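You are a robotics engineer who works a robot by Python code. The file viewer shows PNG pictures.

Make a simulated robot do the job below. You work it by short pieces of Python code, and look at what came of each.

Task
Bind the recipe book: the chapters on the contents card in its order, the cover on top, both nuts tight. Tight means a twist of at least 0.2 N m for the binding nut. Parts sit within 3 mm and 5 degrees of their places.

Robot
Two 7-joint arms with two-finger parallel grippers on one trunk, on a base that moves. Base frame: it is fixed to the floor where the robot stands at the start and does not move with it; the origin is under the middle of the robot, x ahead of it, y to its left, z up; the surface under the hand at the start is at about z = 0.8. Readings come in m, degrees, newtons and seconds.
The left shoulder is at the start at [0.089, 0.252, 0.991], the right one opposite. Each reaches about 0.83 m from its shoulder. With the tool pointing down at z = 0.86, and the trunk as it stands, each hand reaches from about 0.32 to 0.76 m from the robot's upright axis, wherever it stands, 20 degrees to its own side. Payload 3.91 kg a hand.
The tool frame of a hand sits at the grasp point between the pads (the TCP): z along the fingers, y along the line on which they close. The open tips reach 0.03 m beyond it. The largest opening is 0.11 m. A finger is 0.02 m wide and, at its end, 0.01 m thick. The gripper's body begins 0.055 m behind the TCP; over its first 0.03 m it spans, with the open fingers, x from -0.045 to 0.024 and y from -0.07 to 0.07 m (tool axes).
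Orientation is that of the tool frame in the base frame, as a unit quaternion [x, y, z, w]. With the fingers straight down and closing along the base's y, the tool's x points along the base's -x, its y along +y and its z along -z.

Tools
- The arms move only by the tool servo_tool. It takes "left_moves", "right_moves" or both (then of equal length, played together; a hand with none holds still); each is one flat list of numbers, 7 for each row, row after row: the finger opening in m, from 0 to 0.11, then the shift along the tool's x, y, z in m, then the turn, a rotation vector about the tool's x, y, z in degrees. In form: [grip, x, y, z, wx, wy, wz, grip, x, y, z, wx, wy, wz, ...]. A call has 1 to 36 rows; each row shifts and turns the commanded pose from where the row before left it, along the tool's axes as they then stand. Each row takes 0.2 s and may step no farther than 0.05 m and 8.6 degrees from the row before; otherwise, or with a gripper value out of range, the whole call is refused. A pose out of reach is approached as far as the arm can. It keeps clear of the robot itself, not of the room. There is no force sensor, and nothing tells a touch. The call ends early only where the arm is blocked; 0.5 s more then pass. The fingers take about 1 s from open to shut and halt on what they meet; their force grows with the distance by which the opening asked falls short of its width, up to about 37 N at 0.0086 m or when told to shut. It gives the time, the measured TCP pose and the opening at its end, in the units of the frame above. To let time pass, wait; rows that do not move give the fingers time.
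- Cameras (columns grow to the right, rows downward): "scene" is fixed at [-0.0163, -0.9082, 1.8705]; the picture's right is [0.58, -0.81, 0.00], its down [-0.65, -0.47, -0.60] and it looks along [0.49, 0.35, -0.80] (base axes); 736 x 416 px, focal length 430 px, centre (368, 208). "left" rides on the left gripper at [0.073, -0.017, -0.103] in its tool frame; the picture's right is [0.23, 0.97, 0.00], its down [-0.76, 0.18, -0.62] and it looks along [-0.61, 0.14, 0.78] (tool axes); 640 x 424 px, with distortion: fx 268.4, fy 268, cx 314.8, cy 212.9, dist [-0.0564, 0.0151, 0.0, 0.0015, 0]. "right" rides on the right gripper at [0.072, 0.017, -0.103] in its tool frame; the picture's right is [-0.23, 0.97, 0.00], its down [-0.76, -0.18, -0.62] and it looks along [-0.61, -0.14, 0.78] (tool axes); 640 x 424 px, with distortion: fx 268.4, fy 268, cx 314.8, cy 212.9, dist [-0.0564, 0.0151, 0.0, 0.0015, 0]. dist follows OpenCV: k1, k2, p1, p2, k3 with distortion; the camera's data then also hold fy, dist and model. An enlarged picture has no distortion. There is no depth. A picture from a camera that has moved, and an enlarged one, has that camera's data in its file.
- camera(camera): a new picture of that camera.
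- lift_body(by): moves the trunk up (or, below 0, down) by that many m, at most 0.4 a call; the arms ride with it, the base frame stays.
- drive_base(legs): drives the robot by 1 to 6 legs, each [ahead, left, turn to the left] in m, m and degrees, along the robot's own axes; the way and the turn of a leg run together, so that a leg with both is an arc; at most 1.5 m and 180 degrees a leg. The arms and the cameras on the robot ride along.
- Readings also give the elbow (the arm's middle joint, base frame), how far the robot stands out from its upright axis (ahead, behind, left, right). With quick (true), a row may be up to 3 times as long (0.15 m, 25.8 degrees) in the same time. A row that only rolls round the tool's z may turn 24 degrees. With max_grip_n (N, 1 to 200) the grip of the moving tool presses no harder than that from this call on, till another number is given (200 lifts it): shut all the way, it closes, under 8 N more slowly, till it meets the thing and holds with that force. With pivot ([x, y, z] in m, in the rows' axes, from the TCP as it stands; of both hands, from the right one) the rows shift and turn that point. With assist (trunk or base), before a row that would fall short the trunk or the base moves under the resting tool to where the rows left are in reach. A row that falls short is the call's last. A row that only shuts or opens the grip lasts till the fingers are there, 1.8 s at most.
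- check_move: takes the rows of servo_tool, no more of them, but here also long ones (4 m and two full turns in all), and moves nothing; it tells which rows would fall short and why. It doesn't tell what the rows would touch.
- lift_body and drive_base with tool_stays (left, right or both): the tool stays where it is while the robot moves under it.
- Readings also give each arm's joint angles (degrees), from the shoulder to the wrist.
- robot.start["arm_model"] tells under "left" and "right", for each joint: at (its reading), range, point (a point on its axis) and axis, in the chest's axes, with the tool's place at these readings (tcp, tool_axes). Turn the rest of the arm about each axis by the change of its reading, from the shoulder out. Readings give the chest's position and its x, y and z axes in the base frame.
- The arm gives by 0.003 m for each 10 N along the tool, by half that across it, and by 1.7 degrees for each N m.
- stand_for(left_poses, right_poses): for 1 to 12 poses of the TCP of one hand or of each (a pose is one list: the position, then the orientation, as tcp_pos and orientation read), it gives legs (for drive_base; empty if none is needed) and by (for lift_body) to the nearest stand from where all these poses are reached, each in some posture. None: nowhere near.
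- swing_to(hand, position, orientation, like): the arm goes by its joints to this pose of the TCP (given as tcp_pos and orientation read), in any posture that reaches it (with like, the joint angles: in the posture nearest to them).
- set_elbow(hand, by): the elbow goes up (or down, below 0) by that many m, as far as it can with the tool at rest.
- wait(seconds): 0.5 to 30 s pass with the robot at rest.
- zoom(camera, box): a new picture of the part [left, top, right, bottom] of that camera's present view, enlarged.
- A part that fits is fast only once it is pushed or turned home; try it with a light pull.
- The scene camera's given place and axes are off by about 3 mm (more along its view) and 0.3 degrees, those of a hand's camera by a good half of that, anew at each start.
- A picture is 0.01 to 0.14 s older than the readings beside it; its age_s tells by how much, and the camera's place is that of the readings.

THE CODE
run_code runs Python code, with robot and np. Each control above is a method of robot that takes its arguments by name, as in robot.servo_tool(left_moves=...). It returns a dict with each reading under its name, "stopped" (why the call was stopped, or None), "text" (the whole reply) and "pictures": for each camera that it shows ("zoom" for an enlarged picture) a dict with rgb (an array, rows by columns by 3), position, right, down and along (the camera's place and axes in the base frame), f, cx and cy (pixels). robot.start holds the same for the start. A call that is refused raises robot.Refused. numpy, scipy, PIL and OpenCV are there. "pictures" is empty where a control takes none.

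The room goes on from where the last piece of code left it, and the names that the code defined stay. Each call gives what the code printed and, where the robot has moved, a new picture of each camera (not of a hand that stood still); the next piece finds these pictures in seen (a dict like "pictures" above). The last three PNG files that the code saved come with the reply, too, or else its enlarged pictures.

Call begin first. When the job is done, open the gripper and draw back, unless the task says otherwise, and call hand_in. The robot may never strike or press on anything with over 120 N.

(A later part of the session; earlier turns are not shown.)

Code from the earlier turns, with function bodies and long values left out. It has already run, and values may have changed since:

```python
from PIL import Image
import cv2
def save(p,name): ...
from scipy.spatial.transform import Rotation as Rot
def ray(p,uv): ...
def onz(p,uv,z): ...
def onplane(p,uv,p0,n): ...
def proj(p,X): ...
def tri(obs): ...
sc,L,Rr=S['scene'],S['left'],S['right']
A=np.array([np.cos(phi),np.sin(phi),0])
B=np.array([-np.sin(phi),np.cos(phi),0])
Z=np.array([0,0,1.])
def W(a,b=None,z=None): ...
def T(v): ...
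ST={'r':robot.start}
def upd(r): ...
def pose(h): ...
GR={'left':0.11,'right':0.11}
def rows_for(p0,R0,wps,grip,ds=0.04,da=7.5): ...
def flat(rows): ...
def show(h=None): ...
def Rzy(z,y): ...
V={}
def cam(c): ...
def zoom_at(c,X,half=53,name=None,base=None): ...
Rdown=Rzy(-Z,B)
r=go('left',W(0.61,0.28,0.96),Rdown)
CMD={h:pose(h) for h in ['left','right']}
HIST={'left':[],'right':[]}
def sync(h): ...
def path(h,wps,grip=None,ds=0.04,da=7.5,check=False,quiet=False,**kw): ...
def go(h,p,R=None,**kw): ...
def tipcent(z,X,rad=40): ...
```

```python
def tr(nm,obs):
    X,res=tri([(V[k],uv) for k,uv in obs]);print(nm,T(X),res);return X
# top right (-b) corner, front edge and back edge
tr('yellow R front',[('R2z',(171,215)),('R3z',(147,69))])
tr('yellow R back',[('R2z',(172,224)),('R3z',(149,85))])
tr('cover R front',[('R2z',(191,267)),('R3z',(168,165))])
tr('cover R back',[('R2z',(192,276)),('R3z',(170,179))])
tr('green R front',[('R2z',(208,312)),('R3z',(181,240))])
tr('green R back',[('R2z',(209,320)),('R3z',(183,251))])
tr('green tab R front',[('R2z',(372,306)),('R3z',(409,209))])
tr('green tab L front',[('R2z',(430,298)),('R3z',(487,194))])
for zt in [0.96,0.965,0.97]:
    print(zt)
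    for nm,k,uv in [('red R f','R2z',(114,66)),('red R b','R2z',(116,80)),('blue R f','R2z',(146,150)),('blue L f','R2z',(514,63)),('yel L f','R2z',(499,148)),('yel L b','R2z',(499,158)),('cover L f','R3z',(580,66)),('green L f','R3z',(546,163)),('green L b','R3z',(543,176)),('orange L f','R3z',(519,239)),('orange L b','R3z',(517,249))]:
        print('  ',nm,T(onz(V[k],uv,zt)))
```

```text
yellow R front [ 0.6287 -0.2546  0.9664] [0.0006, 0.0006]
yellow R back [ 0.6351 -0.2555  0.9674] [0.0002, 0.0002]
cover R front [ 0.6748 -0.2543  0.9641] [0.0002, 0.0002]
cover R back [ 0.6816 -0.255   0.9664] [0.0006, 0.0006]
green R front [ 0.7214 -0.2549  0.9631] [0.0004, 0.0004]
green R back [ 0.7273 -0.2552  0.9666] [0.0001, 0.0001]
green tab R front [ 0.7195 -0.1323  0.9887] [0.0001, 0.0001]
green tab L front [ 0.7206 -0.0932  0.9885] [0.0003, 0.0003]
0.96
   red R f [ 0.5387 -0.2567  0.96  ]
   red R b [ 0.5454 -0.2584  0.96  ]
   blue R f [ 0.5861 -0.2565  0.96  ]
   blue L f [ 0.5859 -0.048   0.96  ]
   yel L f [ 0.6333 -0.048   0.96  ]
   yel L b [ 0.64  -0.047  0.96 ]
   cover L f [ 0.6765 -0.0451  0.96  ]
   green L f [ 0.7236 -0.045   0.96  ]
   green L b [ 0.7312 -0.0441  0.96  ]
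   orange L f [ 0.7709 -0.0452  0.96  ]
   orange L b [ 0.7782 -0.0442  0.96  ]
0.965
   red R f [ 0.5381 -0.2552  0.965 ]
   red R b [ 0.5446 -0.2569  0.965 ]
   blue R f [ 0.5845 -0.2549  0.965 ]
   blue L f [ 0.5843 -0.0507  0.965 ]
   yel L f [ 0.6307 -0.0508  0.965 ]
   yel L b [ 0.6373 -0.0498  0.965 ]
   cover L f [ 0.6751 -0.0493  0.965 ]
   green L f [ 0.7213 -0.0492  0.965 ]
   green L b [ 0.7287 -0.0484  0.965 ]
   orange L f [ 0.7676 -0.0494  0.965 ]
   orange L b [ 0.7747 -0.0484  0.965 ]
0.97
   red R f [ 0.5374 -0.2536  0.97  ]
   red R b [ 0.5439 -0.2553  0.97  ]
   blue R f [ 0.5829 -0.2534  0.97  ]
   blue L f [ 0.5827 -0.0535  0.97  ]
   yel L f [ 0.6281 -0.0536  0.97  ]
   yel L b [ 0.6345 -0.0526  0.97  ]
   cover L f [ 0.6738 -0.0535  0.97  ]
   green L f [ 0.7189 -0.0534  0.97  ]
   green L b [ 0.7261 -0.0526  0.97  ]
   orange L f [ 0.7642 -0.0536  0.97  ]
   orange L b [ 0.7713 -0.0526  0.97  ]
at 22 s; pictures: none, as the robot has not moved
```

```python
from scipy.optimize import least_squares
AM=robot.start['arm_model']
def chest():
    r=ST['r'];return np.array(r['chest position']),np.array(r['chest axes']).T
def fk(h,q,ch=None):
    m=AM[h];c,C=ch if ch is not None else chest()
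    R=np.eye(3);t=np.zeros(3);pts=[]
    for i in range(7):
        p=np.array(m['point'][i]);ax=np.array(m['axis'][i]);ax=ax/np.linalg.norm(ax)
        pts.append(c+C@(R@p+t))
        Ri=Rot.from_rotvec(ax*np.radians(q[i]-m['at'][i])).as_matrix()
        t=t+R@(p-Ri@p);R=R@Ri
    return c+C@(R@np.array(m['tcp'])+t),C@R@np.array(m['tool_axes']).T,np.array(pts)
for h in ['left','right']:
    p,R,pts=fk(h,ST['r'][h+'_joint angles']);print(p-pose(h)[0],np.degrees(Rot.from_matrix(R@pose(h)[1].T).magnitude()),T(pts))
def ik(h,p,R,q0,ch=None,w=2e-4):
    lo,hi=np.array(AM[h]['range']).T;q0=np.clip(q0,lo+0.5,hi-0.5)
    def f(q):
        pp,RR,_=fk(h,q,ch)
        return np.r_[pp-p,0.2*Rot.from_matrix(RR@R.T).as_rotvec(),w*np.radians(q-q0)]
    s=least_squares(f,q0,bounds=(lo,hi),x_scale=50)
    return s.x,np.linalg.norm(s.fun[:6])
def Rrack(psi,s):
    ps=np.radians(psi);return Rzy(np.cos(ps)*B-np.sin(ps)*Z,-A*s)
Pr=np.stack([Z,B,-A],1) # page axes (right, up, normal) in the rack
def Pt(th): return Rot.from_rotvec(-A*np.radians(th)).as_matrix()@np.stack([-B,A,Z],1)
print(T(Pt(15)[:,0]))
rng=np.random.default_rng(0)
def sols(h,p,R,n=25,ch=None):
    lo,hi=np.array(AM[h]['range']).T;out=[]
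    for i in range(n):
        q,e=ik(h,p,R,rng.uniform(lo,hi),ch,w=1e-5)
        if e<0.002: out.append(q)
    return sorted(out,key=lambda q:q[0])
for s in [1,-1]:
    Rg=Rrack(50,s);Rt=Pt(12)@Pr.T@Rg
    for nm,p,R in [('rack',W(0.68,-0.245,0.957),Rg),('target',W(0.535,0.175,0.875),Rt)]:
        print(s,nm)
        for q in sols('right',p,R,10): print('   ',np.round(q),T(fk('right',q)[2][3]))
```

```text
[-0.0002 -0.0011 -0.0008] 0.10026649460448417 [[0.1565 0.197  1.0856]
 [0.1558 0.267  1.0856]
 [0.1983 0.3557 1.1023]
 [0.3221 0.5491 1.1521]
 [0.3998 0.4914 1.1864]
 [0.5193 0.3287 1.2404]
 [0.519  0.3285 1.1854]]
[-0.0012  0.     -0.0006] 0.09227002018375285 [[ 0.1603 -0.167   1.0855]
 [ 0.161  -0.237   1.0855]
 [ 0.2281 -0.2912  1.136 ]
 [ 0.4047 -0.3955  1.2504]
 [ 0.5014 -0.3692  1.2729]
 [ 0.6817 -0.2648  1.2882]
 [ 0.6816 -0.2646  1.2332]]
[-0.     -0.9659  0.2588]
1 rack
    [-42. 130.  65.  78. -38.  67. 104.] [ 0.3922 -0.4715  1.1422]
    [  87.   34.  -23.   78.   87. -107.  -58.] [ 0.4135 -0.4114  0.9533]
    [ 88.  35. -25.  78. -91. 105. 122.] [ 0.4119 -0.417   0.9579]
    [128.  52. -99.  78. -48.  72. 110.] [ 0.3918 -0.4774  1.1103]
    [ 148.  -13.  133.   78. -100.  -95. -141.] [ 0.4629 -0.1801  1.2171]
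    [ 154.   -6.  146.   78. -112.  -85. -138.] [ 0.4527 -0.2166  1.2473]
1 target
    [ 26. -23. -34. 111.  13. -45.  49.] [ 0.1575 -0.0917  0.7846]
    [ 30. -17. -39. 111.  10. -43.  60.] [ 0.1812 -0.1221  0.7724]
    [ 35. -12. -43. 111.   6. -42.  71.] [ 0.2054 -0.1488  0.7663]
    [ 75.  11. -80. 111. 164.  48. -36.] [ 0.3985 -0.2712  0.853 ]
    [ 101.   10. -105.  111.  160.   56.   -3.] [ 0.4715 -0.2644  0.9652]
-1 rack
    [-54. 128.  84.  78. -49.  73. -70.] [ 0.3919 -0.4778  1.1051]
    [-53. 128.  84.  78. 131. -73. 110.] [ 0.392  -0.4777  1.1055]
    [ 86.  31. -18.  78. -97. 110. -59.] [ 0.4169 -0.3993  0.9446]
    [ 152.   -9.  141.   78.   73.   89. -139.] [ 0.4569 -0.2014  1.2367]
-1 target
    [  26.  -23.  -34.  111.   13.  -45. -131.] [ 0.158  -0.0925  0.7843]
    [  30.  -17.  -38.  111.   10.  -43. -120.] [ 0.1795 -0.1201  0.7731]
    [ 51.   2. -57. 111.  -5. -42. -75.] [ 0.2916 -0.2213  0.7784]
    [ 75.  11. -80. 111. 164.  47. 144.] [ 0.3973 -0.271   0.8517]
    [ 78.  12. -83. 111. 163.  48. 148.] [ 0.4078 -0.2731  0.8631]
    [ 82.  12. -87. 111. -18. -50. -27.] [ 0.4218 -0.2749  0.88  ]
    [ 86.  12. -91. 111. 161.  51. 159.] [ 0.4347 -0.2752  0.8976]
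    [ 102.   10. -106.  111.  -20.  -57.   -2.] [ 0.4739 -0.2627  0.971 ]
at 22 s; pictures: none, as the robot has not moved
```

```python
def basepose():
    x,y,hd=ST['r']['robot x, y, heading'];return T([x,y,0])[:2],hd
def drive_to(a,b,hd=-21.5,**kw):
    x,y,h0=ST['r']['robot x, y, heading'];d=W(a,b,0)-np.array([x,y,0]);c,s=np.cos(np.radians(h0)),np.sin(np.radians(h0))
    legs=[[float(c*d[0]+s*d[1]),float(-s*d[0]+c*d[1]),0.0]]
    if abs(hd-h0)>1.5: legs.append([0,0,float(hd-h0)])
    r=upd(robot.drive_base(legs=legs,**kw));sync('left');sync('right');print('base',basepose());return r
def quat(R): return [float(x) for x in Rot.from_matrix(R).as_quat()]
def swing(h,p,R,like=None):
    kw={} if like is None else {'like':[float(x) for x in like]}
    r=upd(robot.swing_to(hand=h,position=[float(x) for x in p],orientation=quat(R),**kw));sync(h);show(h);return r
go('right',W(0.55,-0.26,1.15),Rdown)
drive_to(-0.10,0.08)
show()
Rg=Rrack(50,-1)
try:
    swing('right',W(0.40,-0.2,1.12),Rg,like=[115,45,-95,95,120,-70,100])
except robot.Refused as e: print(e)
```

```text
right at [ 0.549  -0.2619  1.1501] err mm [-1.  -1.9  0.1] deg [-0.07 -0.25  0.05] w 0.11
base (array([-0.1046,  0.085 ]), -20.9)
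left tcp(T) [0.3314 0.3956 1.0514] w 0.1102 z [-0.0055 -0.0031 -1.    ] y [-0.0032  1.     -0.0031] 
   q [141.8, 62.2, -87.5, 113.9, 108.3, -105.1, 53.9] elbow [0.132  0.6176 1.1499]
right tcp(T) [ 0.3626 -0.1958  1.1504] w 0.11 z [ 0.0023 -0.0016 -1.    ] y [-0.0009  1.     -0.0016] 
   q [-5.7, 133.0, 61.7, 98.2, 125.6, -98.9, 45.6] elbow [ 0.1314 -0.3915  1.2743]
right tcp(T) [ 0.3997 -0.1998  1.1201] w 0.11 z [ 0.0033  0.6444 -0.7647] y [ 1.     -0.0039  0.001 ] 
   q [133.2, 62.7, -77.1, 92.8, 130.3, -89.2, 130.0] elbow [ 0.1485 -0.4501  1.1367]
at 32 s; pictures: scene, right, left
```

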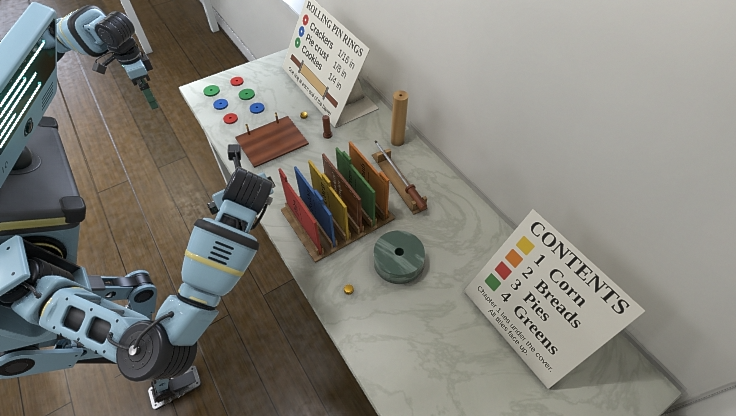

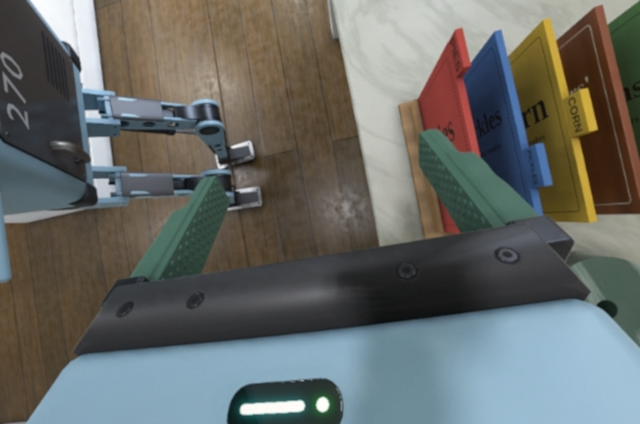

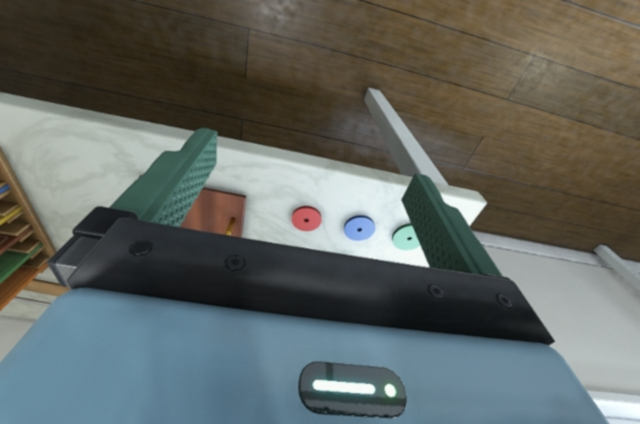

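```python
CAMP={'left':np.array([0.073,-0.017,-0.103]),'right':np.array([0.072,0.017,-0.103])}
Rt0=Pt(0)@Pr.T@Rg
go('right',W(0.40,0.08,1.08),Rt0,grip=0.006)
show('right')
# left camera: look toward the right gripper
Rl=Rot.from_rotvec(Z*np.radians(-70)).as_matrix()@Rdown
go('left',W(0.36,0.27,1.04),Rl,check=True)
```

```text
right at [ 0.3999 -0.0077  1.0889] err mm [ -0.1 -87.7   8.9] deg [-21.41 -21.66  21.69] w 0.0067
RESYNC time_s: 34.8
left_tcp_pos: [0.4519, 0.2465, 1.0503]
left_orientation: [0.185, 0.983, -0.001, -0.003]
left_width: 0.1102
left_joint angles: [139.0, 62.3, -85.5, 114.2, 107.3, -105.4, 54.1]
left_elbow: [0.3551, 0.5239, 1.151]
right_tcp_pos: [0.3693, -0.1537, 1.0889]
right_orientation: [0.75, -0.079, 0.38, -0.536]
right_width: 0.0067
right_joint angles: [135.5, 59.5, -103.4, 121.7, 162.5, -9.1, 173.6]
right_elbow: [-0.006, -0.471, 1.1355]
right hand out of reach, approached as far as the arm can: row 12 (row 12: joint 5, 7 at its end (1 is at the shoulder); short by 0.017 m and 7.0 degrees)
right joints allow a turn about the tool's z of: [0.0, -360.0]
trunk travel left (down, up): [-0.355, 0.159]
robot x, y, heading: [-0.0664, 0.1175, -20.9]
stands out: [0.553, 0.305, 0.602, 0.594]
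chest position: [-0.0135, 0.0939, 1.1027]
chest axes: [[0.806, -0.3077, -0.5056], [0.3567, 0.9342, 0.0001], [0.4723, -0.1804, 0.8628]]
right tcp(T) [ 0.3999 -0.0077  1.0889] w 0.0067 z [ 0.3363  0.9317 -0.137 ] y [ 0.4201 -0.2786 -0.8637] 
   q [135.5, 59.5, -103.4, 121.7, 162.5, -9.1, 173.6] elbow [ 0.167  -0.4404  1.1355]
10 every row is in reach
at 35 s; pictures: scene, right
```

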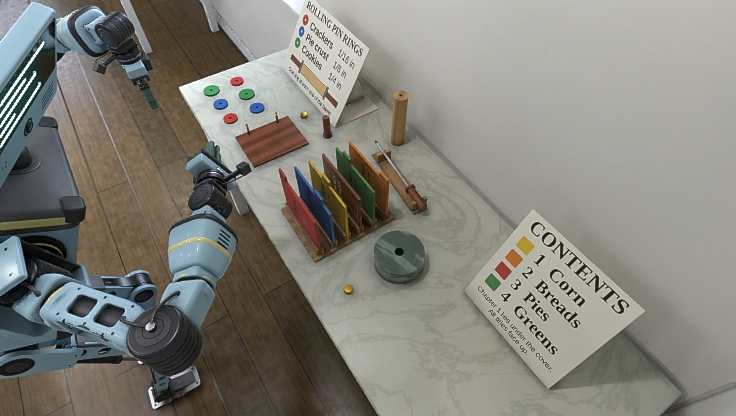

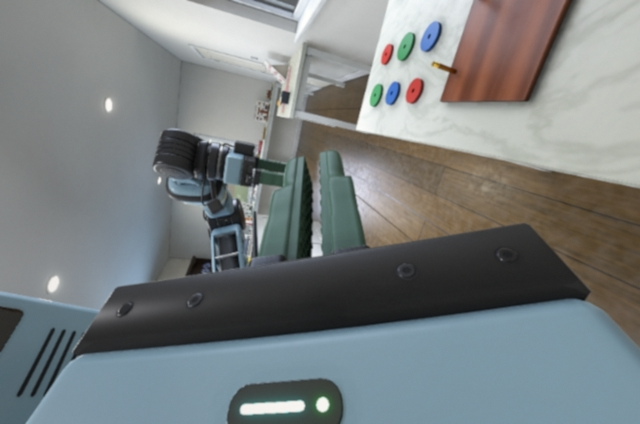

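```python
go('right',W(0.40,-0.2,1.12),Rg)
show('right')
def qnow(h): return np.array(ST['r'][h+'_joint angles'],float)
def jpath(h,p1,R1,qlike,n=6,verbose=True):
    q0=qnow(h);q1,e=ik(h,p1,R1,np.array(qlike,float))
    if verbose: print('q1',np.round(q1),e)
    wps=[]
    for t in np.linspace(0,1,n+1)[1:-1]:
        p,R,pts=fk(h,q0+(q1-q0)*t);wps.append((p,R))
        if verbose: print('  ',T(p),'z',T(R[:,2]),'y',T(R[:,1]),'elbow',T(pts[3]))
    return wps+[(p1,R1)]
wps=jpath('right',W(0.40,0.08,1.08),Rt0,[100,25,-90,110,-20,-50,0])
path('right',wps,check=True)
```

```text
right at [ 0.3997 -0.1987  1.1214] err mm [-0.3  1.3  1.4] deg [ 0.11 -0.   -0.38] w 0.0067
right tcp(T) [ 0.3997 -0.1987  1.1214] w 0.0067 z [ 0.0042  0.6442 -0.7648] y [ 1.     -0.0066  0.    ] 
   q [148.0, 62.9, -97.3, 92.8, 137.0, -83.9, 125.3] elbow [ 0.1345 -0.4526  1.1726]
q1 [116.  43. -89. 130.  -2. -38.  -2.] 2.2940634945044633e-07
   [ 0.4397 -0.1884  1.0644] z [ 0.2055  0.4104 -0.8884] y [0.8544 0.3673 0.3673] elbow [ 0.1552 -0.4404  1.1648]
   [ 0.477  -0.1667  1.0332] z [ 0.4414  0.2483 -0.8623] y [0.4172 0.794  0.4421] elbow [ 0.1756 -0.4283  1.1533]
   [ 0.5016 -0.1241  1.026 ] z [ 0.6623  0.2236 -0.7151] y [-0.1508  0.9747  0.165 ] elbow [ 0.1946 -0.4153  1.1384]
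   [ 0.5016 -0.0605  1.036 ] z [ 0.7998  0.3425 -0.493 ] y [-0.537   0.7751 -0.3329] elbow [ 0.2116 -0.4015  1.1204]
   [0.468  0.0131 1.056 ] z [ 0.7981  0.5518 -0.242 ] y [-0.4835  0.347  -0.8036] elbow [ 0.2262 -0.3869  1.0996]
35 every row is in reach
at 38 s; pictures: scene, right
```

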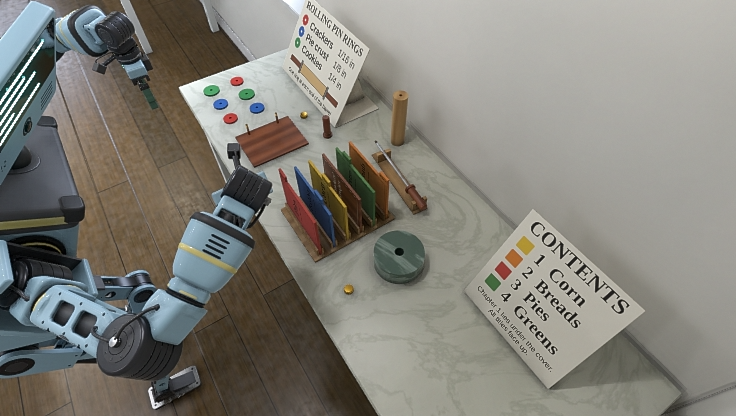

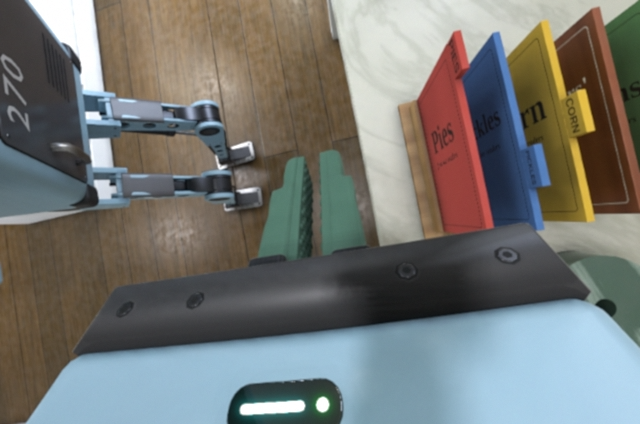

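```python
wps2=[(p+Z*0.06-A*0.02,R) for p,R in wps[:-1]]+[wps[-1]]
path('right',wps2)
show('right')
go('left',W(0.37,0.27,1.06),Rl)
show('left')
```

```text
right at [0.4013 0.0792 1.083 ] err mm [ 1.3 -0.8  3. ] deg [-0.16  0.03 -0.26] w 0.0067
right tcp(T) [0.4013 0.0792 1.083 ] w 0.0067 z [ 0.6463  0.7631 -0.0024] y [-0.0005 -0.0028 -1.    ] 
   q [131.6, 41.5, -104.9, 130.5, -11.5, -39.8, 17.3] elbow [ 0.2366 -0.3664  1.1415]
left at [0.37   0.2708 1.0588] err mm [-0.   0.8 -1.2] deg [-0.31  0.14 -0.12] w 0.1102
left tcp(T) [0.37   0.2708 1.0588] w 0.1102 z [-0.0025 -0.0055 -1.    ] y [ 0.9404  0.34   -0.0042] 
   q [138.5, 40.6, -84.4, 104.7, 108.0, -102.8, -3.9] elbow [0.2245 0.5347 1.1706]
at 47 s; pictures: scene, right, left
```

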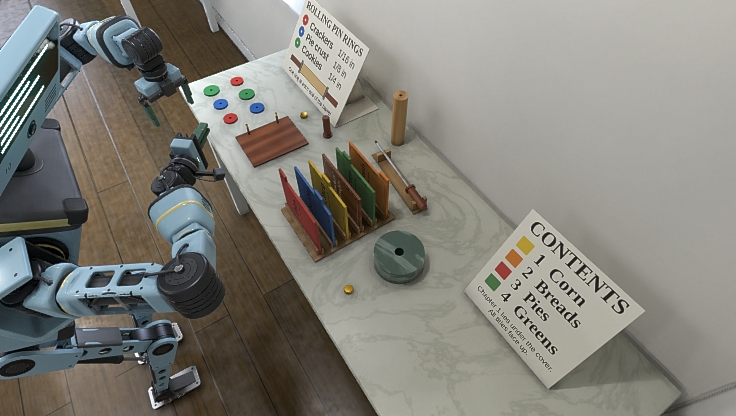

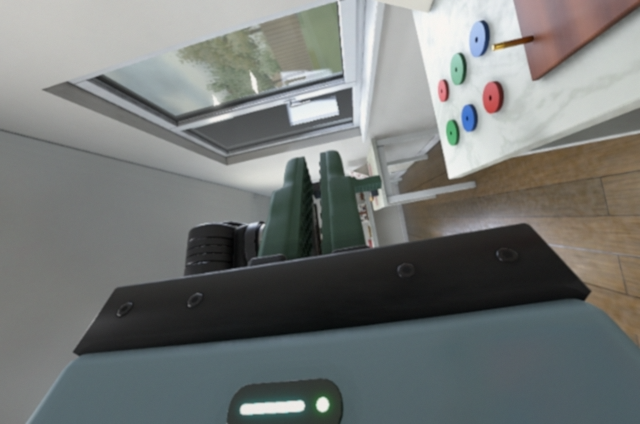

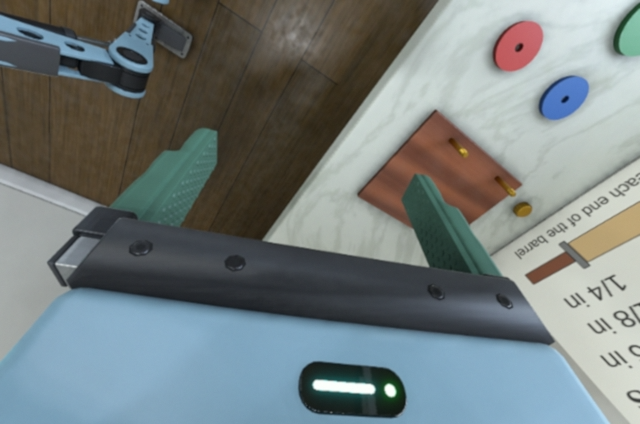

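```python
Rl2=Rot.from_rotvec(Rl[:,1]*np.radians(-45)).as_matrix()@Rl
print(T(Rl2[:,2]))
go('left',W(0.34,0.25,1.10),Rl2)
show('left')
def overlay(z,pts,name,lines=None,col=(255,0,0)):
    im=z['rgb'].copy()
    for u,v in proj(z,np.array(pts)):
        cv2.drawMarker(im,(int(round(u)),int(round(v))),col,cv2.MARKER_CROSS,7,1)
    for ln in (lines or []):
        uv=proj(z,np.array(ln));cv2.polylines(im,[np.round(uv*16).astype(np.int32)],False,(0,255,255),1,cv2.LINE_AA,4)
    Image.fromarray(im).save(name+'.png')
p,R=pose('right')
def box(z0,x0=-0.045,x1=0.024,y=0.07): return [p+R@np.array(v) for v in [(x0,-y,z0),(x1,-y,z0),(x1,y,z0),(x0,y,z0),(x0,-y,z0)]]
z=zoom_at('left',p-R[:,2]*0.06,half=170);V['g1']=z
overlay(z,[p,p+R[:,2]*0.03],'g1',[box(-0.055),box(-0.085)])
z=zoom_at('scene',p-R[:,2]*0.06,half=75);V['g2']=z
overlay(z,[p,p+R[:,2]*0.03],'g2',[box(-0.055),box(-0.085)])
```

```text
[ 0.2418 -0.6645 -0.7071]
left at [0.3401 0.2497 1.1013] err mm [ 0.1 -0.3  1.3] deg [ 0.08 -0.13  0.07] w 0.1102
left tcp(T) [0.3401 0.2497 1.1013] w 0.1102 z [ 0.2443 -0.6632 -0.7075] y [0.9393 0.3432 0.0027] 
   q [128.8, 62.3, -69.3, 122.4, 113.6, -66.2, -6.5] elbow [0.1419 0.6197 1.1165]
at 49 s; pictures: scene, left, g1.png, g2.png
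```

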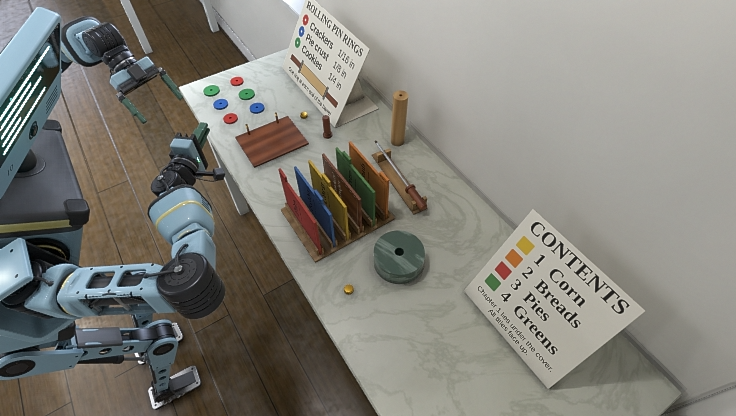

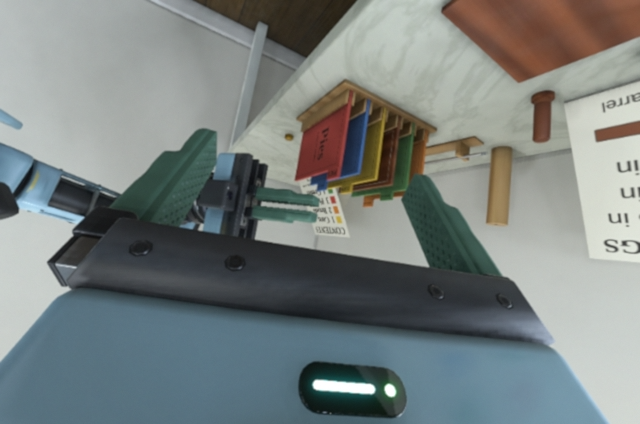

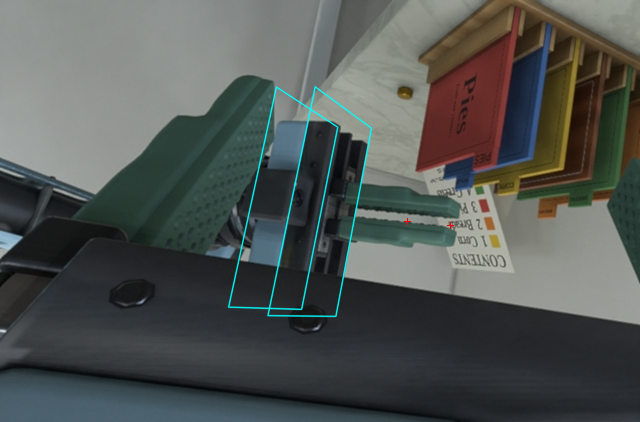

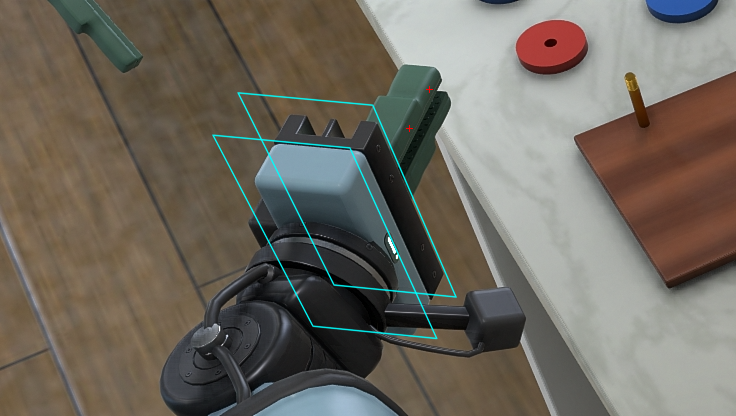

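```python
p,R=pose('right')
for nm,k,uv in [('g2 a','g2',(290,116)),('g2 b','g2',(377,123)),('g1 a','g1',(352,134)),('g1 b','g1',(366,143)),('g1 c','g1',(336,124))]:
    print(nm,[np.round(R.T@(onplane(V[k],uv,p+R[:,2]*zz,R[:,2])-p),3) for zz in (-0.055,-0.06)])
go('left',W(0.36,0.38,1.10),Rdown)
BACK=wps2[:-1][::-1]+[(W(0.40,-0.2,1.14),Rg)]
path('right',BACK,grip=0.03)
show('right')
drive_to(0.11,-0.04)
show()
```

```text
g2 a [array([-0.023, -0.057, -0.055]), array([-0.019, -0.062, -0.06 ])]
g2 b [array([ 0.022, -0.058, -0.055]), array([ 0.026, -0.063, -0.06 ])]
g1 a [array([ 0.002,  0.057, -0.055]), array([ 0.009,  0.059, -0.06 ])]
g1 b [array([ 0.021,  0.057, -0.055]), array([ 0.029,  0.06 , -0.06 ])]
g1 c [array([-0.018,  0.057, -0.055]), array([-0.011,  0.059, -0.06 ])]
left at [0.3599 0.382  1.0982] err mm [-0.1  2.  -1.8] deg [-0.25  0.07  0.18] w 0.1102
right at [ 0.3988 -0.2012  1.1417] err mm [-1.2 -1.2  1.7] deg [ 0.27 -0.03 -0.22] w 0.0297
right tcp(T) [ 0.3988 -0.2012  1.1417] w 0.0297 z [ 0.0028  0.6464 -0.763 ] y [ 1.     -0.0038  0.0005] 
   q [148.4, 61.6, -92.4, 90.1, 137.2, -88.1, 127.6] elbow [ 0.139  -0.4462  1.1666]
base (array([ 0.1098, -0.0419]), -20.7)
left tcp(T) [0.5759 0.2579 1.0986] w 0.1102 z [ 0.0007 -0.0039 -1.    ] y [ 0.0011  1.     -0.0039] 
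   q [145.3, 54.7, -85.7, 103.5, 110.3, -109.6, 52.3] elbow [0.3772 0.4676 1.1747]
right tcp(T) [ 0.6134 -0.3237  1.1418] w 0.0297 z [-0.0008  0.6438 -0.7652] y [ 1.      0.0012 -0.0001] 
   q [148.4, 61.5, -92.4, 90.1, 137.1, -88.1, 127.5] elbow [ 0.356  -0.5713  1.1669]
at 61 s; pictures: scene, right, left
```

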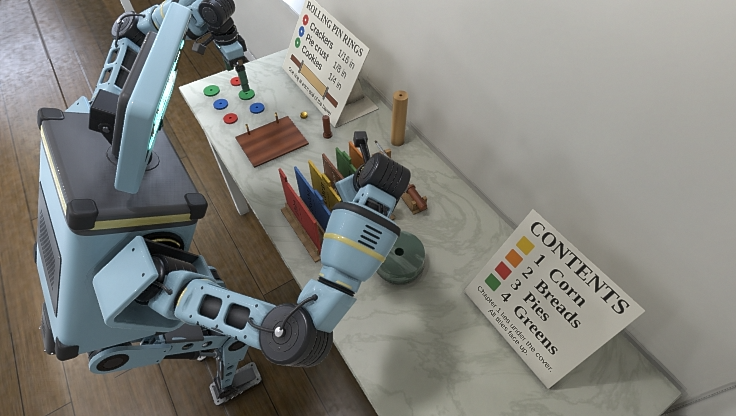

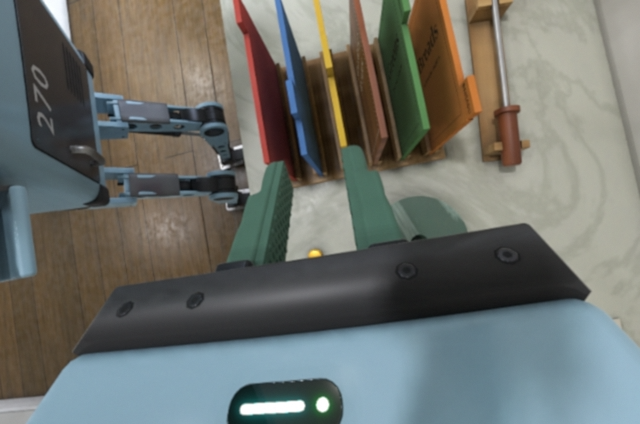

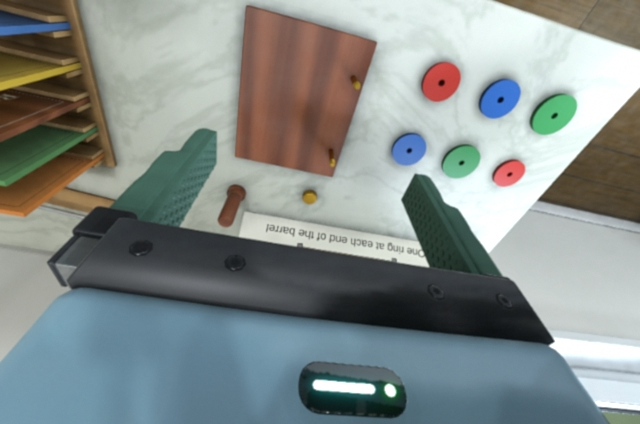

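```python
G=W(0.724,-0.237,0.955)
go('right',G-Rg[:,2]*0.10+Z*0.05,Rg)
go('right',G-Rg[:,2]*0.075,Rg)
show('right')
V['R4']=cam('right')
z=zoom_at('right',G,half=110,name='R4z',base=V['R4'])
overlay(z,[G],'R4z',[[W(a,-0.052,0.967),W(a,-0.254,0.967),W(a,-0.254,0.81)] for a in (0.721,0.727)])
```

```text
right at [ 0.7252 -0.301   1.0805] err mm [ 1.2  0.3 -1.1] deg [0.08 0.01 0.07] w 0.0297
right at [ 0.7215 -0.2851  1.01  ] err mm [-2.5  0.1 -2.5] deg [ 0.17 -0.05  0.05] w 0.0297
right tcp(T) [ 0.7215 -0.2851  1.01  ] w 0.0297 z [ 0.0002  0.645  -0.7642] y [1.     0.0008 0.0009] 
   q [131.3, 47.6, -95.4, 73.3, 132.6, -76.9, 113.2] elbow [ 0.4307 -0.5164  1.1316]
at 63 s; pictures: scene, right, R4z.png
```

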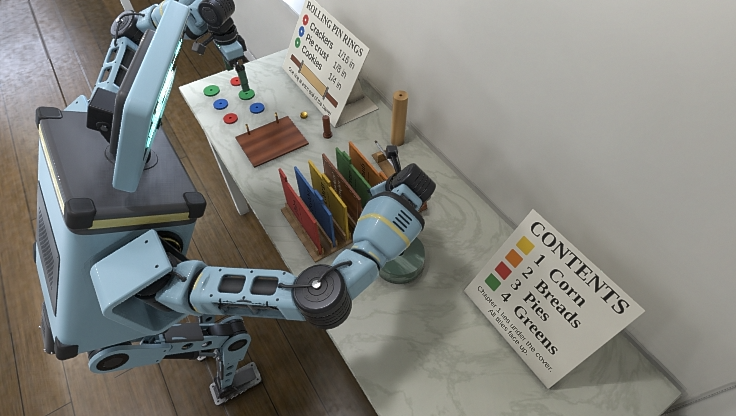

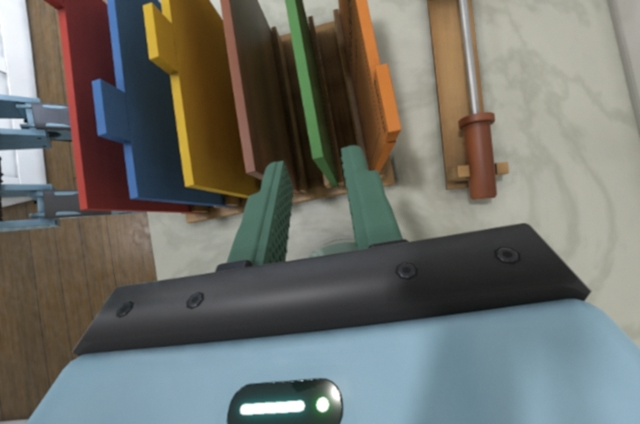

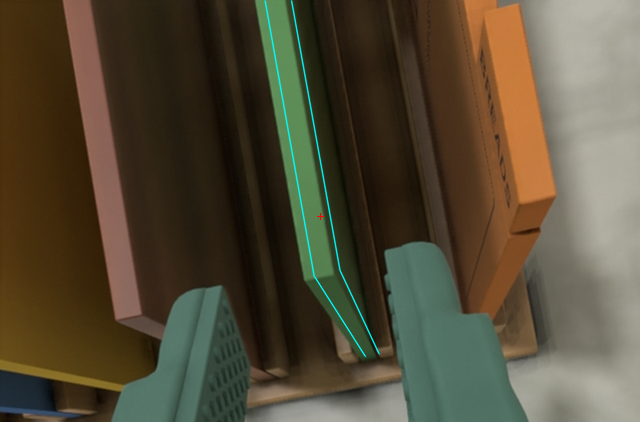

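```python
G=W(0.7235,-0.237,0.955)
go('right',G,Rg,ds=0.02)
V['R5']=cam('right')
z=zoom_at('right',G,half=100,name='R5z',base=V['R5'])
p,R=pose('right')
overlay(z,[p],'R5z',[[p+R@np.array([0.01,y,zz]) for zz in (-0.03,0.03)] for y in (-0.015,0,0.015)])
```

```text
right at [ 0.7218 -0.2379  0.9546] err mm [-1.7 -0.9 -0.4] deg [0.08 0.01 0.07] w 0.0297
at 65 s; pictures: scene, right, R5z.png
```

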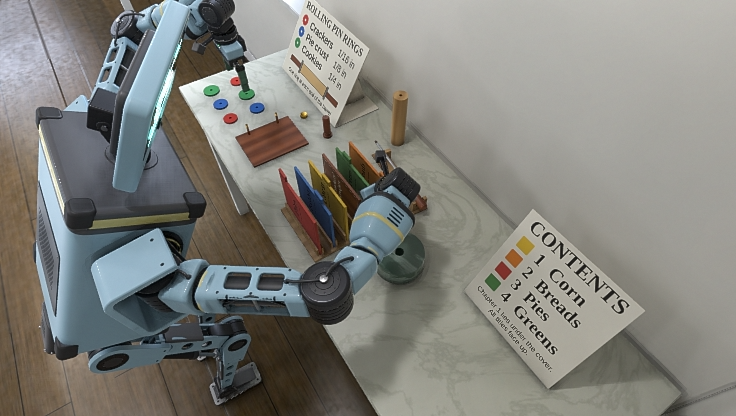

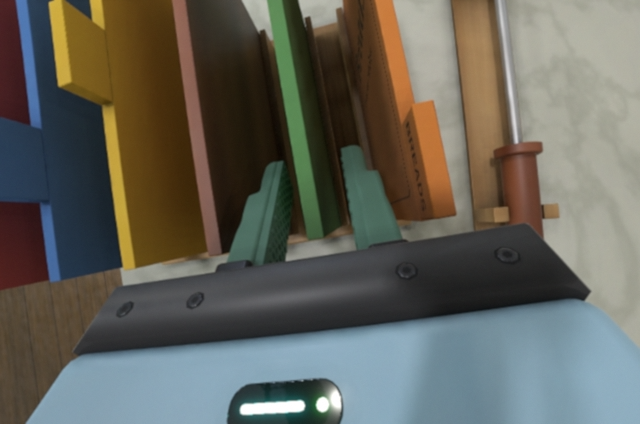

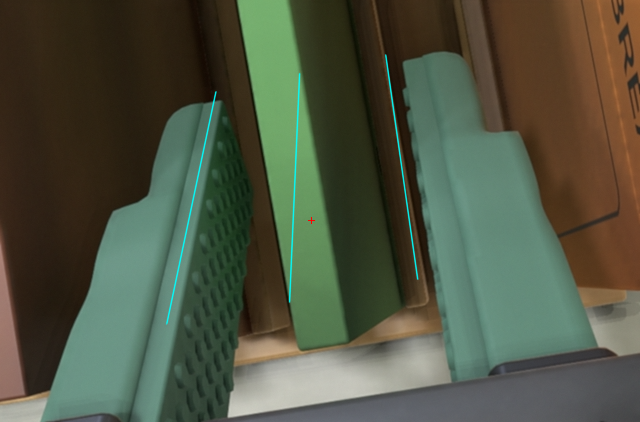

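```python
def grip(h,g,**kw):
    GR[h]=g
    r=upd(robot.servo_tool(**{h+'_moves':[g,0,0,0,0,0,0]},**kw));print(h,'width',r[h+'_width'],T(pose(h)[0]));return r
grip('right',0.0)
go('right',G+Z*0.04,Rg,ds=0.01)
zoom_at('scene',W(0.70,-0.16,0.92),half=90,name='s')
```

```text
right width 0.0067 [ 0.722  -0.2379  0.9543]
right at [ 0.7223 -0.2374  0.9938] err mm [-1.2 -0.4 -1.2] deg [0.05 0.03 0.01] w 0.0066
at 67 s; pictures: scene, right, s.png
```

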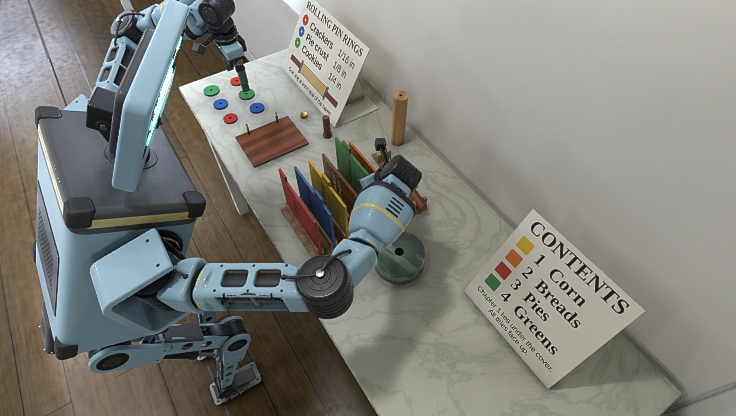

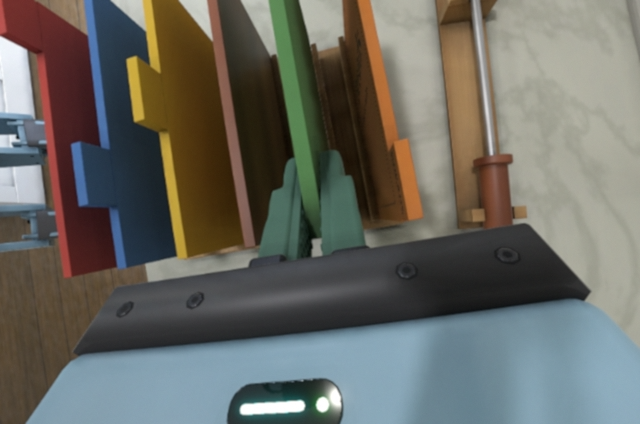

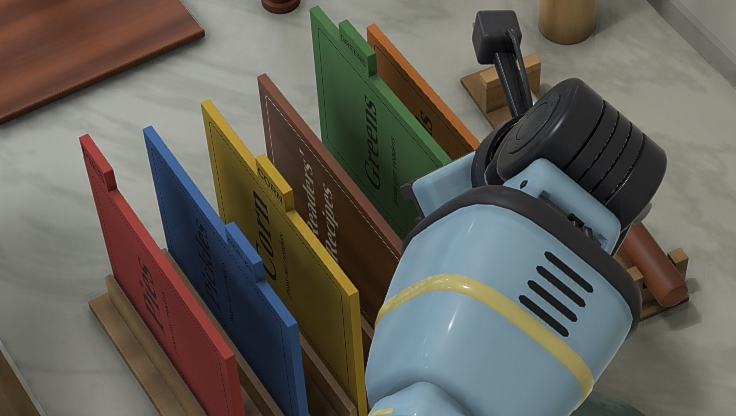

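```python
# page frame: origin at fore-edge/bottom corner, axes (right, up, normal)
def page_in_tool(Gp,a0):
    o=W(a0,-0.254,0.967);return Rg.T@(o-Gp),Rg.T@Pr
PG={'o':None,'R':None}
PG['o'],PG['R']=page_in_tool(W(0.722,-0.2379,0.9545),0.722)
def pagepts(P,p=None,R=None):
    if p is None: p,R=pose('right')
    return p+(PG['o']+np.array(P)@PG['R'].T)@R.T
def outline(n=0.0035): return [(0,0,n),(0,0.2,n),(-0.16,0.2,n),(-0.16,0,n),(0,0,n)]
go('right',G+Z*0.215,Rg,ds=0.03)
show('right')
z=zoom_at('scene',pagepts([(-0.08,0.1,0)])[0],half=100,name='s')
overlay(z,[pose('right')[0]],'s',[pagepts(outline())])
```

```text
right at [ 0.7202 -0.2366  1.1696] err mm [-3.3  0.4 -0.4] deg [ 0.16  0.   -0.1 ] w 0.0001
right tcp(T) [ 0.7202 -0.2366  1.1696] w 0.0001 z [ 0.0012  0.6449 -0.7643] y [ 1.     -0.0018 -0.    ] 
   q [142.7, 36.3, -89.2, 60.7, 134.3, -90.0, 123.5] elbow [ 0.4527 -0.4628  1.1997]
at 68 s; pictures: scene, right, s.png
```

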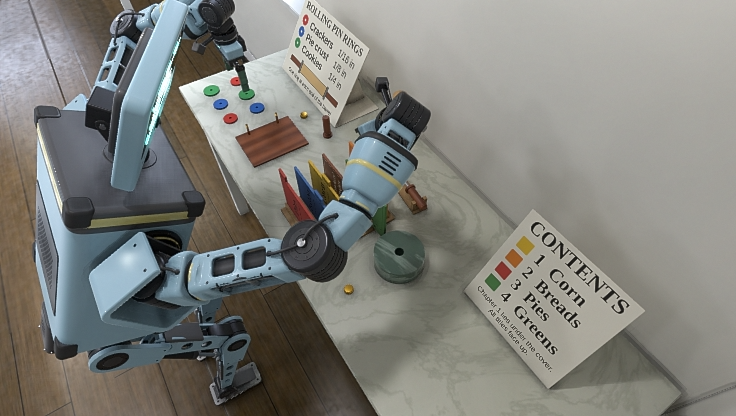

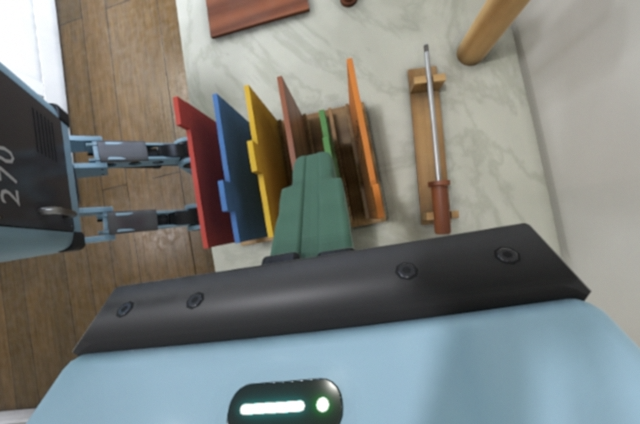

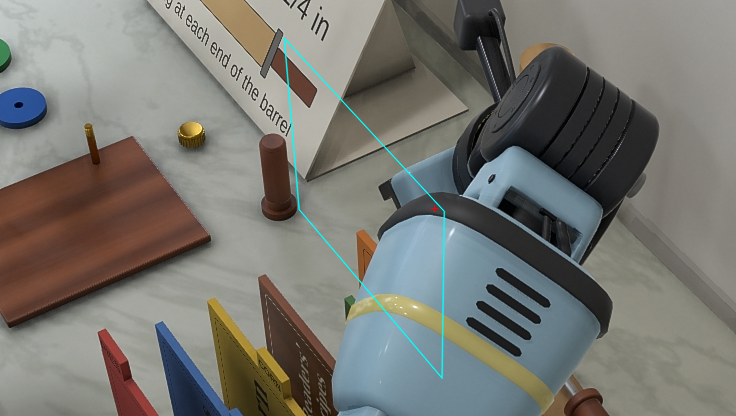

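```python
go('right',W(0.66,-0.42,1.17),Rg,grip=0.06)
V['R6']=cam('right')
zoom_at('right',W(0.70,-0.2,0.9),half=130,name='R6z',base=V['R6'])
go('right',W(0.50,-0.42,1.25),Rg)
zoom_at('scene',W(0.70,-0.22,0.88),half=85,name='s')
```

```text
right at [ 0.66   -0.4195  1.1672] err mm [-0.   0.5 -2.8] deg [ 0.36 -0.09 -0.24] w 0.0602
right at [ 0.4963 -0.422   1.2503] err mm [-3.7 -2.   0.3] deg [ 0.12 -0.24 -0.19] w 0.0602
at 71 s; pictures: scene, right, R6z.png, s.png
```

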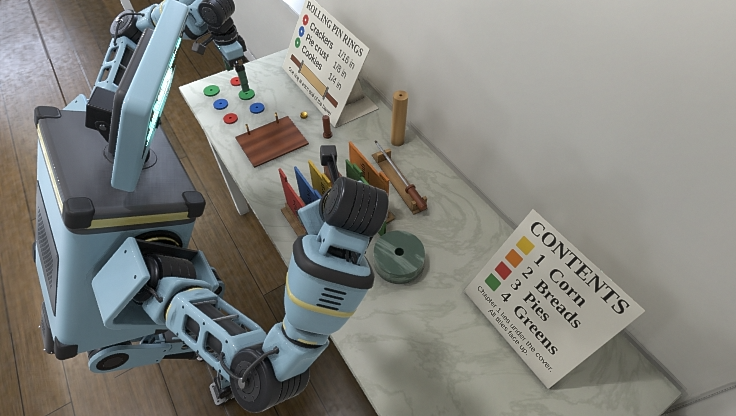

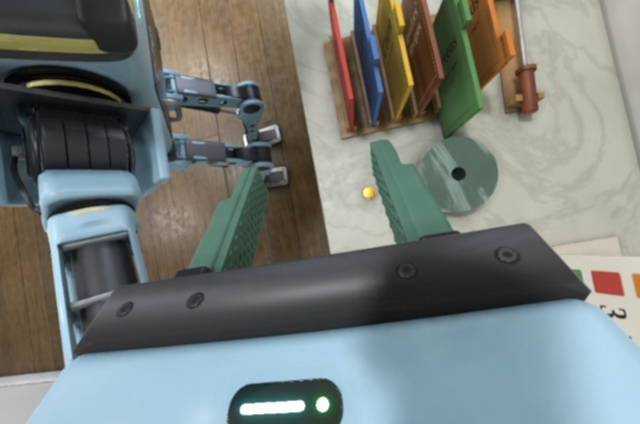

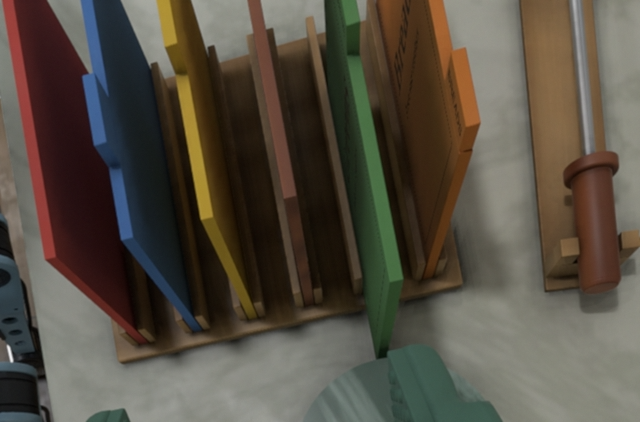

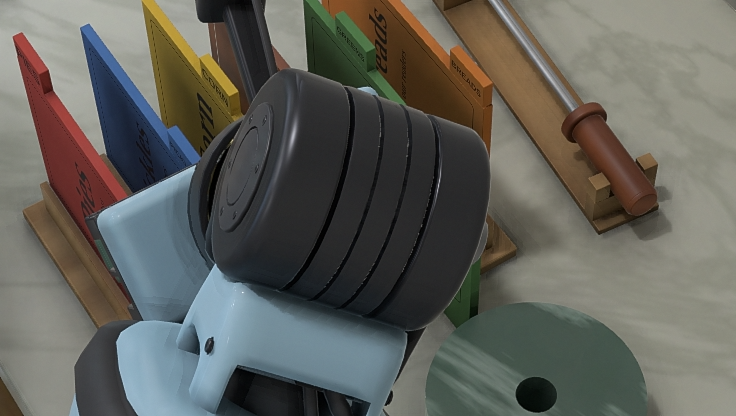

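```python
print([T(onz(V['R6z'],uv,0.967)) for uv in [(388,283),(403,280)]],T(onplane(V['R6z'],(380,360),W(0.722,0,0),A)))
PSI=55
Rg=Rrack(PSI,+1)
def Ryp(yaw,pitch):
    # yaw about Z (0..-90), pitch about the page's up axis (0 upright .. 90 flat)
    return Rot.from_rotvec(Z*np.radians(yaw)).as_matrix()@Rot.from_rotvec(B*np.radians(pitch)).as_matrix()
print(T((Ryp(-90,90)@Pr).T))
def chest_for(a,b,hd=-21.5,dz=0):
    c,C=chest();x,y,h0=ST['r']['robot x, y, heading'];Rz=Rot.from_rotvec(Z*np.radians(hd-h0)).as_matrix()
    return W(a,b,dz)+Rz@(c-np.array([x,y,0])),Rz@C
def family(h,p,R,q0,ch,q1s):
    lo,hi=np.array(AM[h]['range']).T;q=np.array(q0,float)
    for q1 in q1s:
        def f(x):
            pp,RR,_=fk(h,np.r_[q1,x],ch);return np.r_[pp-p,0.2*Rot.from_matrix(RR@R.T).as_rotvec()]
        s=least_squares(f,q[1:],x_scale=50);q=np.r_[q1,s.x]
        print('   ',np.round(q),round(float(np.linalg.norm(s.fun)),3),'elbow',T(fk(h,q,ch)[2][3]))
Rt=Ryp(-90,80)@Rg
for (a,b,hd) in [(-0.05,0.1,-21.5),(-0.05,0.2,-21.5),(0.0,0.25,-21.5),(-0.05,0.25,-35)]:
    print(a,b,hd);family('right',W(0.611,0.168,0.865),Rt,[100,15,-100,90,-20,-55,170],chest_for(a,b,hd),[110,100,90,80,70,60])
```

```text
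[array([ 0.7195, -0.3097,  0.967 ]), array([ 0.7272, -0.3099,  0.967 ])] [ 0.722  -0.3113  0.8216]
[[ 0. -1. -0.]
 [ 1.  0. -0.]
 [ 0. -0.  1.]]
-0.05 0.1 -21.5
    [ 110.   16. -110.   75.  -70.  -17.  242.] 0.0 elbow [ 0.3439 -0.2173  1.0201]
    [100.  18. -93.  75. -64.  -8. 223.] 0.0 elbow [ 0.3281 -0.2267  0.974 ]
    [  90.   17.  -77.   75. -315.   -4.  461.] 0.0 elbow [ 0.3085 -0.2227  0.9297]
    [  80.   13.  -60.   75. -290.  -14.  422.] 0.0 elbow [ 0.2842 -0.2039  0.8869]
    [  70.    5.  -41.   75. -293.  -27.  407.] 0.0 elbow [ 0.2534 -0.1625  0.847 ]
    [  60.  -18.   -5.   75. -310.  -51.  384.] 0.0 elbow [ 0.2053 -0.0438  0.8303]
-0.05 0.2 -21.5
    [ 110.   30. -109.   82.  -95.  -17.  263.] 0.0 elbow [ 0.3186 -0.1948  1.025 ]
    [ 100.   32.  -93.   82. -117.   -8.  275.] 0.0 elbow [ 0.3025 -0.2022  0.9836]
    [ 90.  31. -77.  82. 143.  -5.   6.] 0.0 elbow [ 0.2853 -0.199   0.943 ]
    [ 80.  28. -61.  82. 100. -14.  38.] 0.0 elbow [ 0.2661 -0.184   0.9015]
    [ 70.  21. -43.  82.  85. -26.  40.] 0.0 elbow [ 0.2433 -0.1501  0.8578]
    [ 60.   3. -15.  82.  68. -48.  31.] 0.0 elbow [ 0.213  -0.0605  0.8142]
0.0 0.25 -21.5
    [ 110.   42. -110.   96.  -89.  -18.  253.] 0.0 elbow [ 0.3334 -0.2033  1.0309]
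    [100.  44. -96.  96. -98. -10. 255.] 0.0 elbow [ 0.3171 -0.2099  0.9951]
    [  90.   43.  -82.   96. -140.   -3.  290.] 0.0 elbow [ 0.301  -0.2093  0.9602]
    [  80.   41.  -68.   96. -255.   -7.  399.] 0.0 elbow [ 0.2842 -0.2015  0.9243]
    [  70.   37.  -53.   96. -269.  -16.  405.] 0.0 elbow [ 0.2654 -0.1833  0.8851]
    [  60.   28.  -36.   96. -278.  -29.  403.] 0.0 elbow [ 0.243  -0.1446  0.8395]
-0.05 0.25 -35
    [ 110.   13. -110.   64.   45.   22.  125.] 0.0 elbow [ 0.265  -0.1364  1.0194]
    [100.  15. -91.  64.   2.  18. 154.] 0.0 elbow [ 0.2486 -0.1412  0.9741]
    [ 90.  14. -72.  64. -42.  22. 183.] 0.0 elbow [ 0.232  -0.1298  0.9303]
    [ 80.   8. -51.  64. -73.  32. 197.] 0.0 elbow [ 0.215  -0.0988  0.888 ]
    [  70.   -6.  -21.   64. -103.   51.  198.] 0.0 elbow [ 0.1984 -0.0247  0.8526]
    [  60.  -21.   -0.   74. -125.   61.  195.] 0.028 elbow [0.1654 0.0597 0.8332]
at 71 s; pictures: none, as the robot has not moved
```

```python
for (a,b,hd) in [(-0.05,0.35,-21.5),(-0.02,0.42,-21.5),(-0.05,0.42,-21.5)]:
    print(a,b,hd);family('right',W(0.611,0.168,0.865),Rt,[90,45,-80,90,100,-30,30],chest_for(a,b,hd),[90,100,110,120])
    family('right',W(0.611,0.168,0.865),Rt,[90,45,-80,90,100,-30,30],chest_for(a,b,hd),[80,70,60])
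print([T(onz(sc,uv,0)) for uv in [(215,30),(130,15),(240,211)]])
z=robot.zoom(camera='scene',box=[0,0,300,170])['pictures']['zoom'];save(z,'s.png')
```

```text
-0.05 0.35 -21.5
    [ 90.  47. -77.  82. 172. -21. -21.] 0.0 elbow [ 0.2392 -0.127   0.97  ]
    [100.  48. -93.  82. 199. -22. -41.] 0.0 elbow [ 0.2521 -0.129   1.0023]
    [ 110.   47. -109.   82.  222.  -25.  -57.] 0.0 elbow [ 0.2663 -0.1244  1.0346]
    [ 120.   43. -126.   82.  241.  -32.  -68.] 0.0 elbow [ 0.2832 -0.1109  1.0697]
    [ 80.  45. -61.  82. 145. -24.  -1.] 0.0 elbow [ 0.2265 -0.1175  0.9352]
    [ 70.  39. -42.  82. 121. -31.  14.] 0.0 elbow [ 0.2134 -0.0946  0.8938]
    [ 60.  23. -14.  82.  93. -50.  23.] 0.0 elbow [ 0.2013 -0.0241  0.8344]
-0.02 0.42 -21.5
    [ 90.  57. -80.  85. 181. -27. -28.] 0.0 elbow [ 0.2314 -0.0964  0.9905]
    [100.  58. -95.  85. 198. -28. -40.] 0.0 elbow [ 0.2424 -0.097   1.0161]
    [ 110.   56. -110.   85.  213.  -31.  -51.] 0.0 elbow [ 0.2549 -0.0937  1.0419]
    [ 120.   53. -126.   85.  229.  -36.  -60.] 0.0 elbow [ 0.2705 -0.0848  1.0703]
    [ 80.  56. -65.  85. 163. -28. -15.] 0.0 elbow [ 0.221  -0.0913  0.9629]
    [ 70.  52. -49.  85. 143. -32.  -1.] 0.0 elbow [ 0.2105 -0.0794  0.9298]
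    [ 60.  43. -28.  85. 121. -41.  12.] 0.0 elbow [ 0.2003 -0.0495  0.8832]
-0.05 0.42 -21.5
    [ 90.  52. -77.  77. 174. -31. -22.] 0.0 elbow [ 0.2213 -0.0778  0.9807]
    [100.  53. -93.  77. 193. -31. -35.] 0.0 elbow [ 0.2326 -0.0795  1.0095]
    [ 110.   52. -109.   77.  211.  -34.  -46.] 0.0 elbow [ 0.2457 -0.0757  1.0382]
    [ 120.   48. -127.   77.  229.  -39.  -56.] 0.0 elbow [ 0.2622 -0.0645  1.0695]
    [ 80.  50. -60.  77. 155. -33.  -9.] 0.0 elbow [ 0.2107 -0.0699  0.949 ]
    [ 70.  44. -41.  77. 132. -39.   4.] 0.0 elbow [ 0.2008 -0.0504  0.9098]
    [ 60.  26.  -7.  77.  98. -58.  17.] 0.0 elbow [0.1976 0.0264 0.8422]
[array([1.0154, 2.4393, 0.    ]), array([0.5137, 3.0271, 0.    ]), array([0.4855, 0.6805, 0.    ])]
at 71 s; pictures: s.png
```

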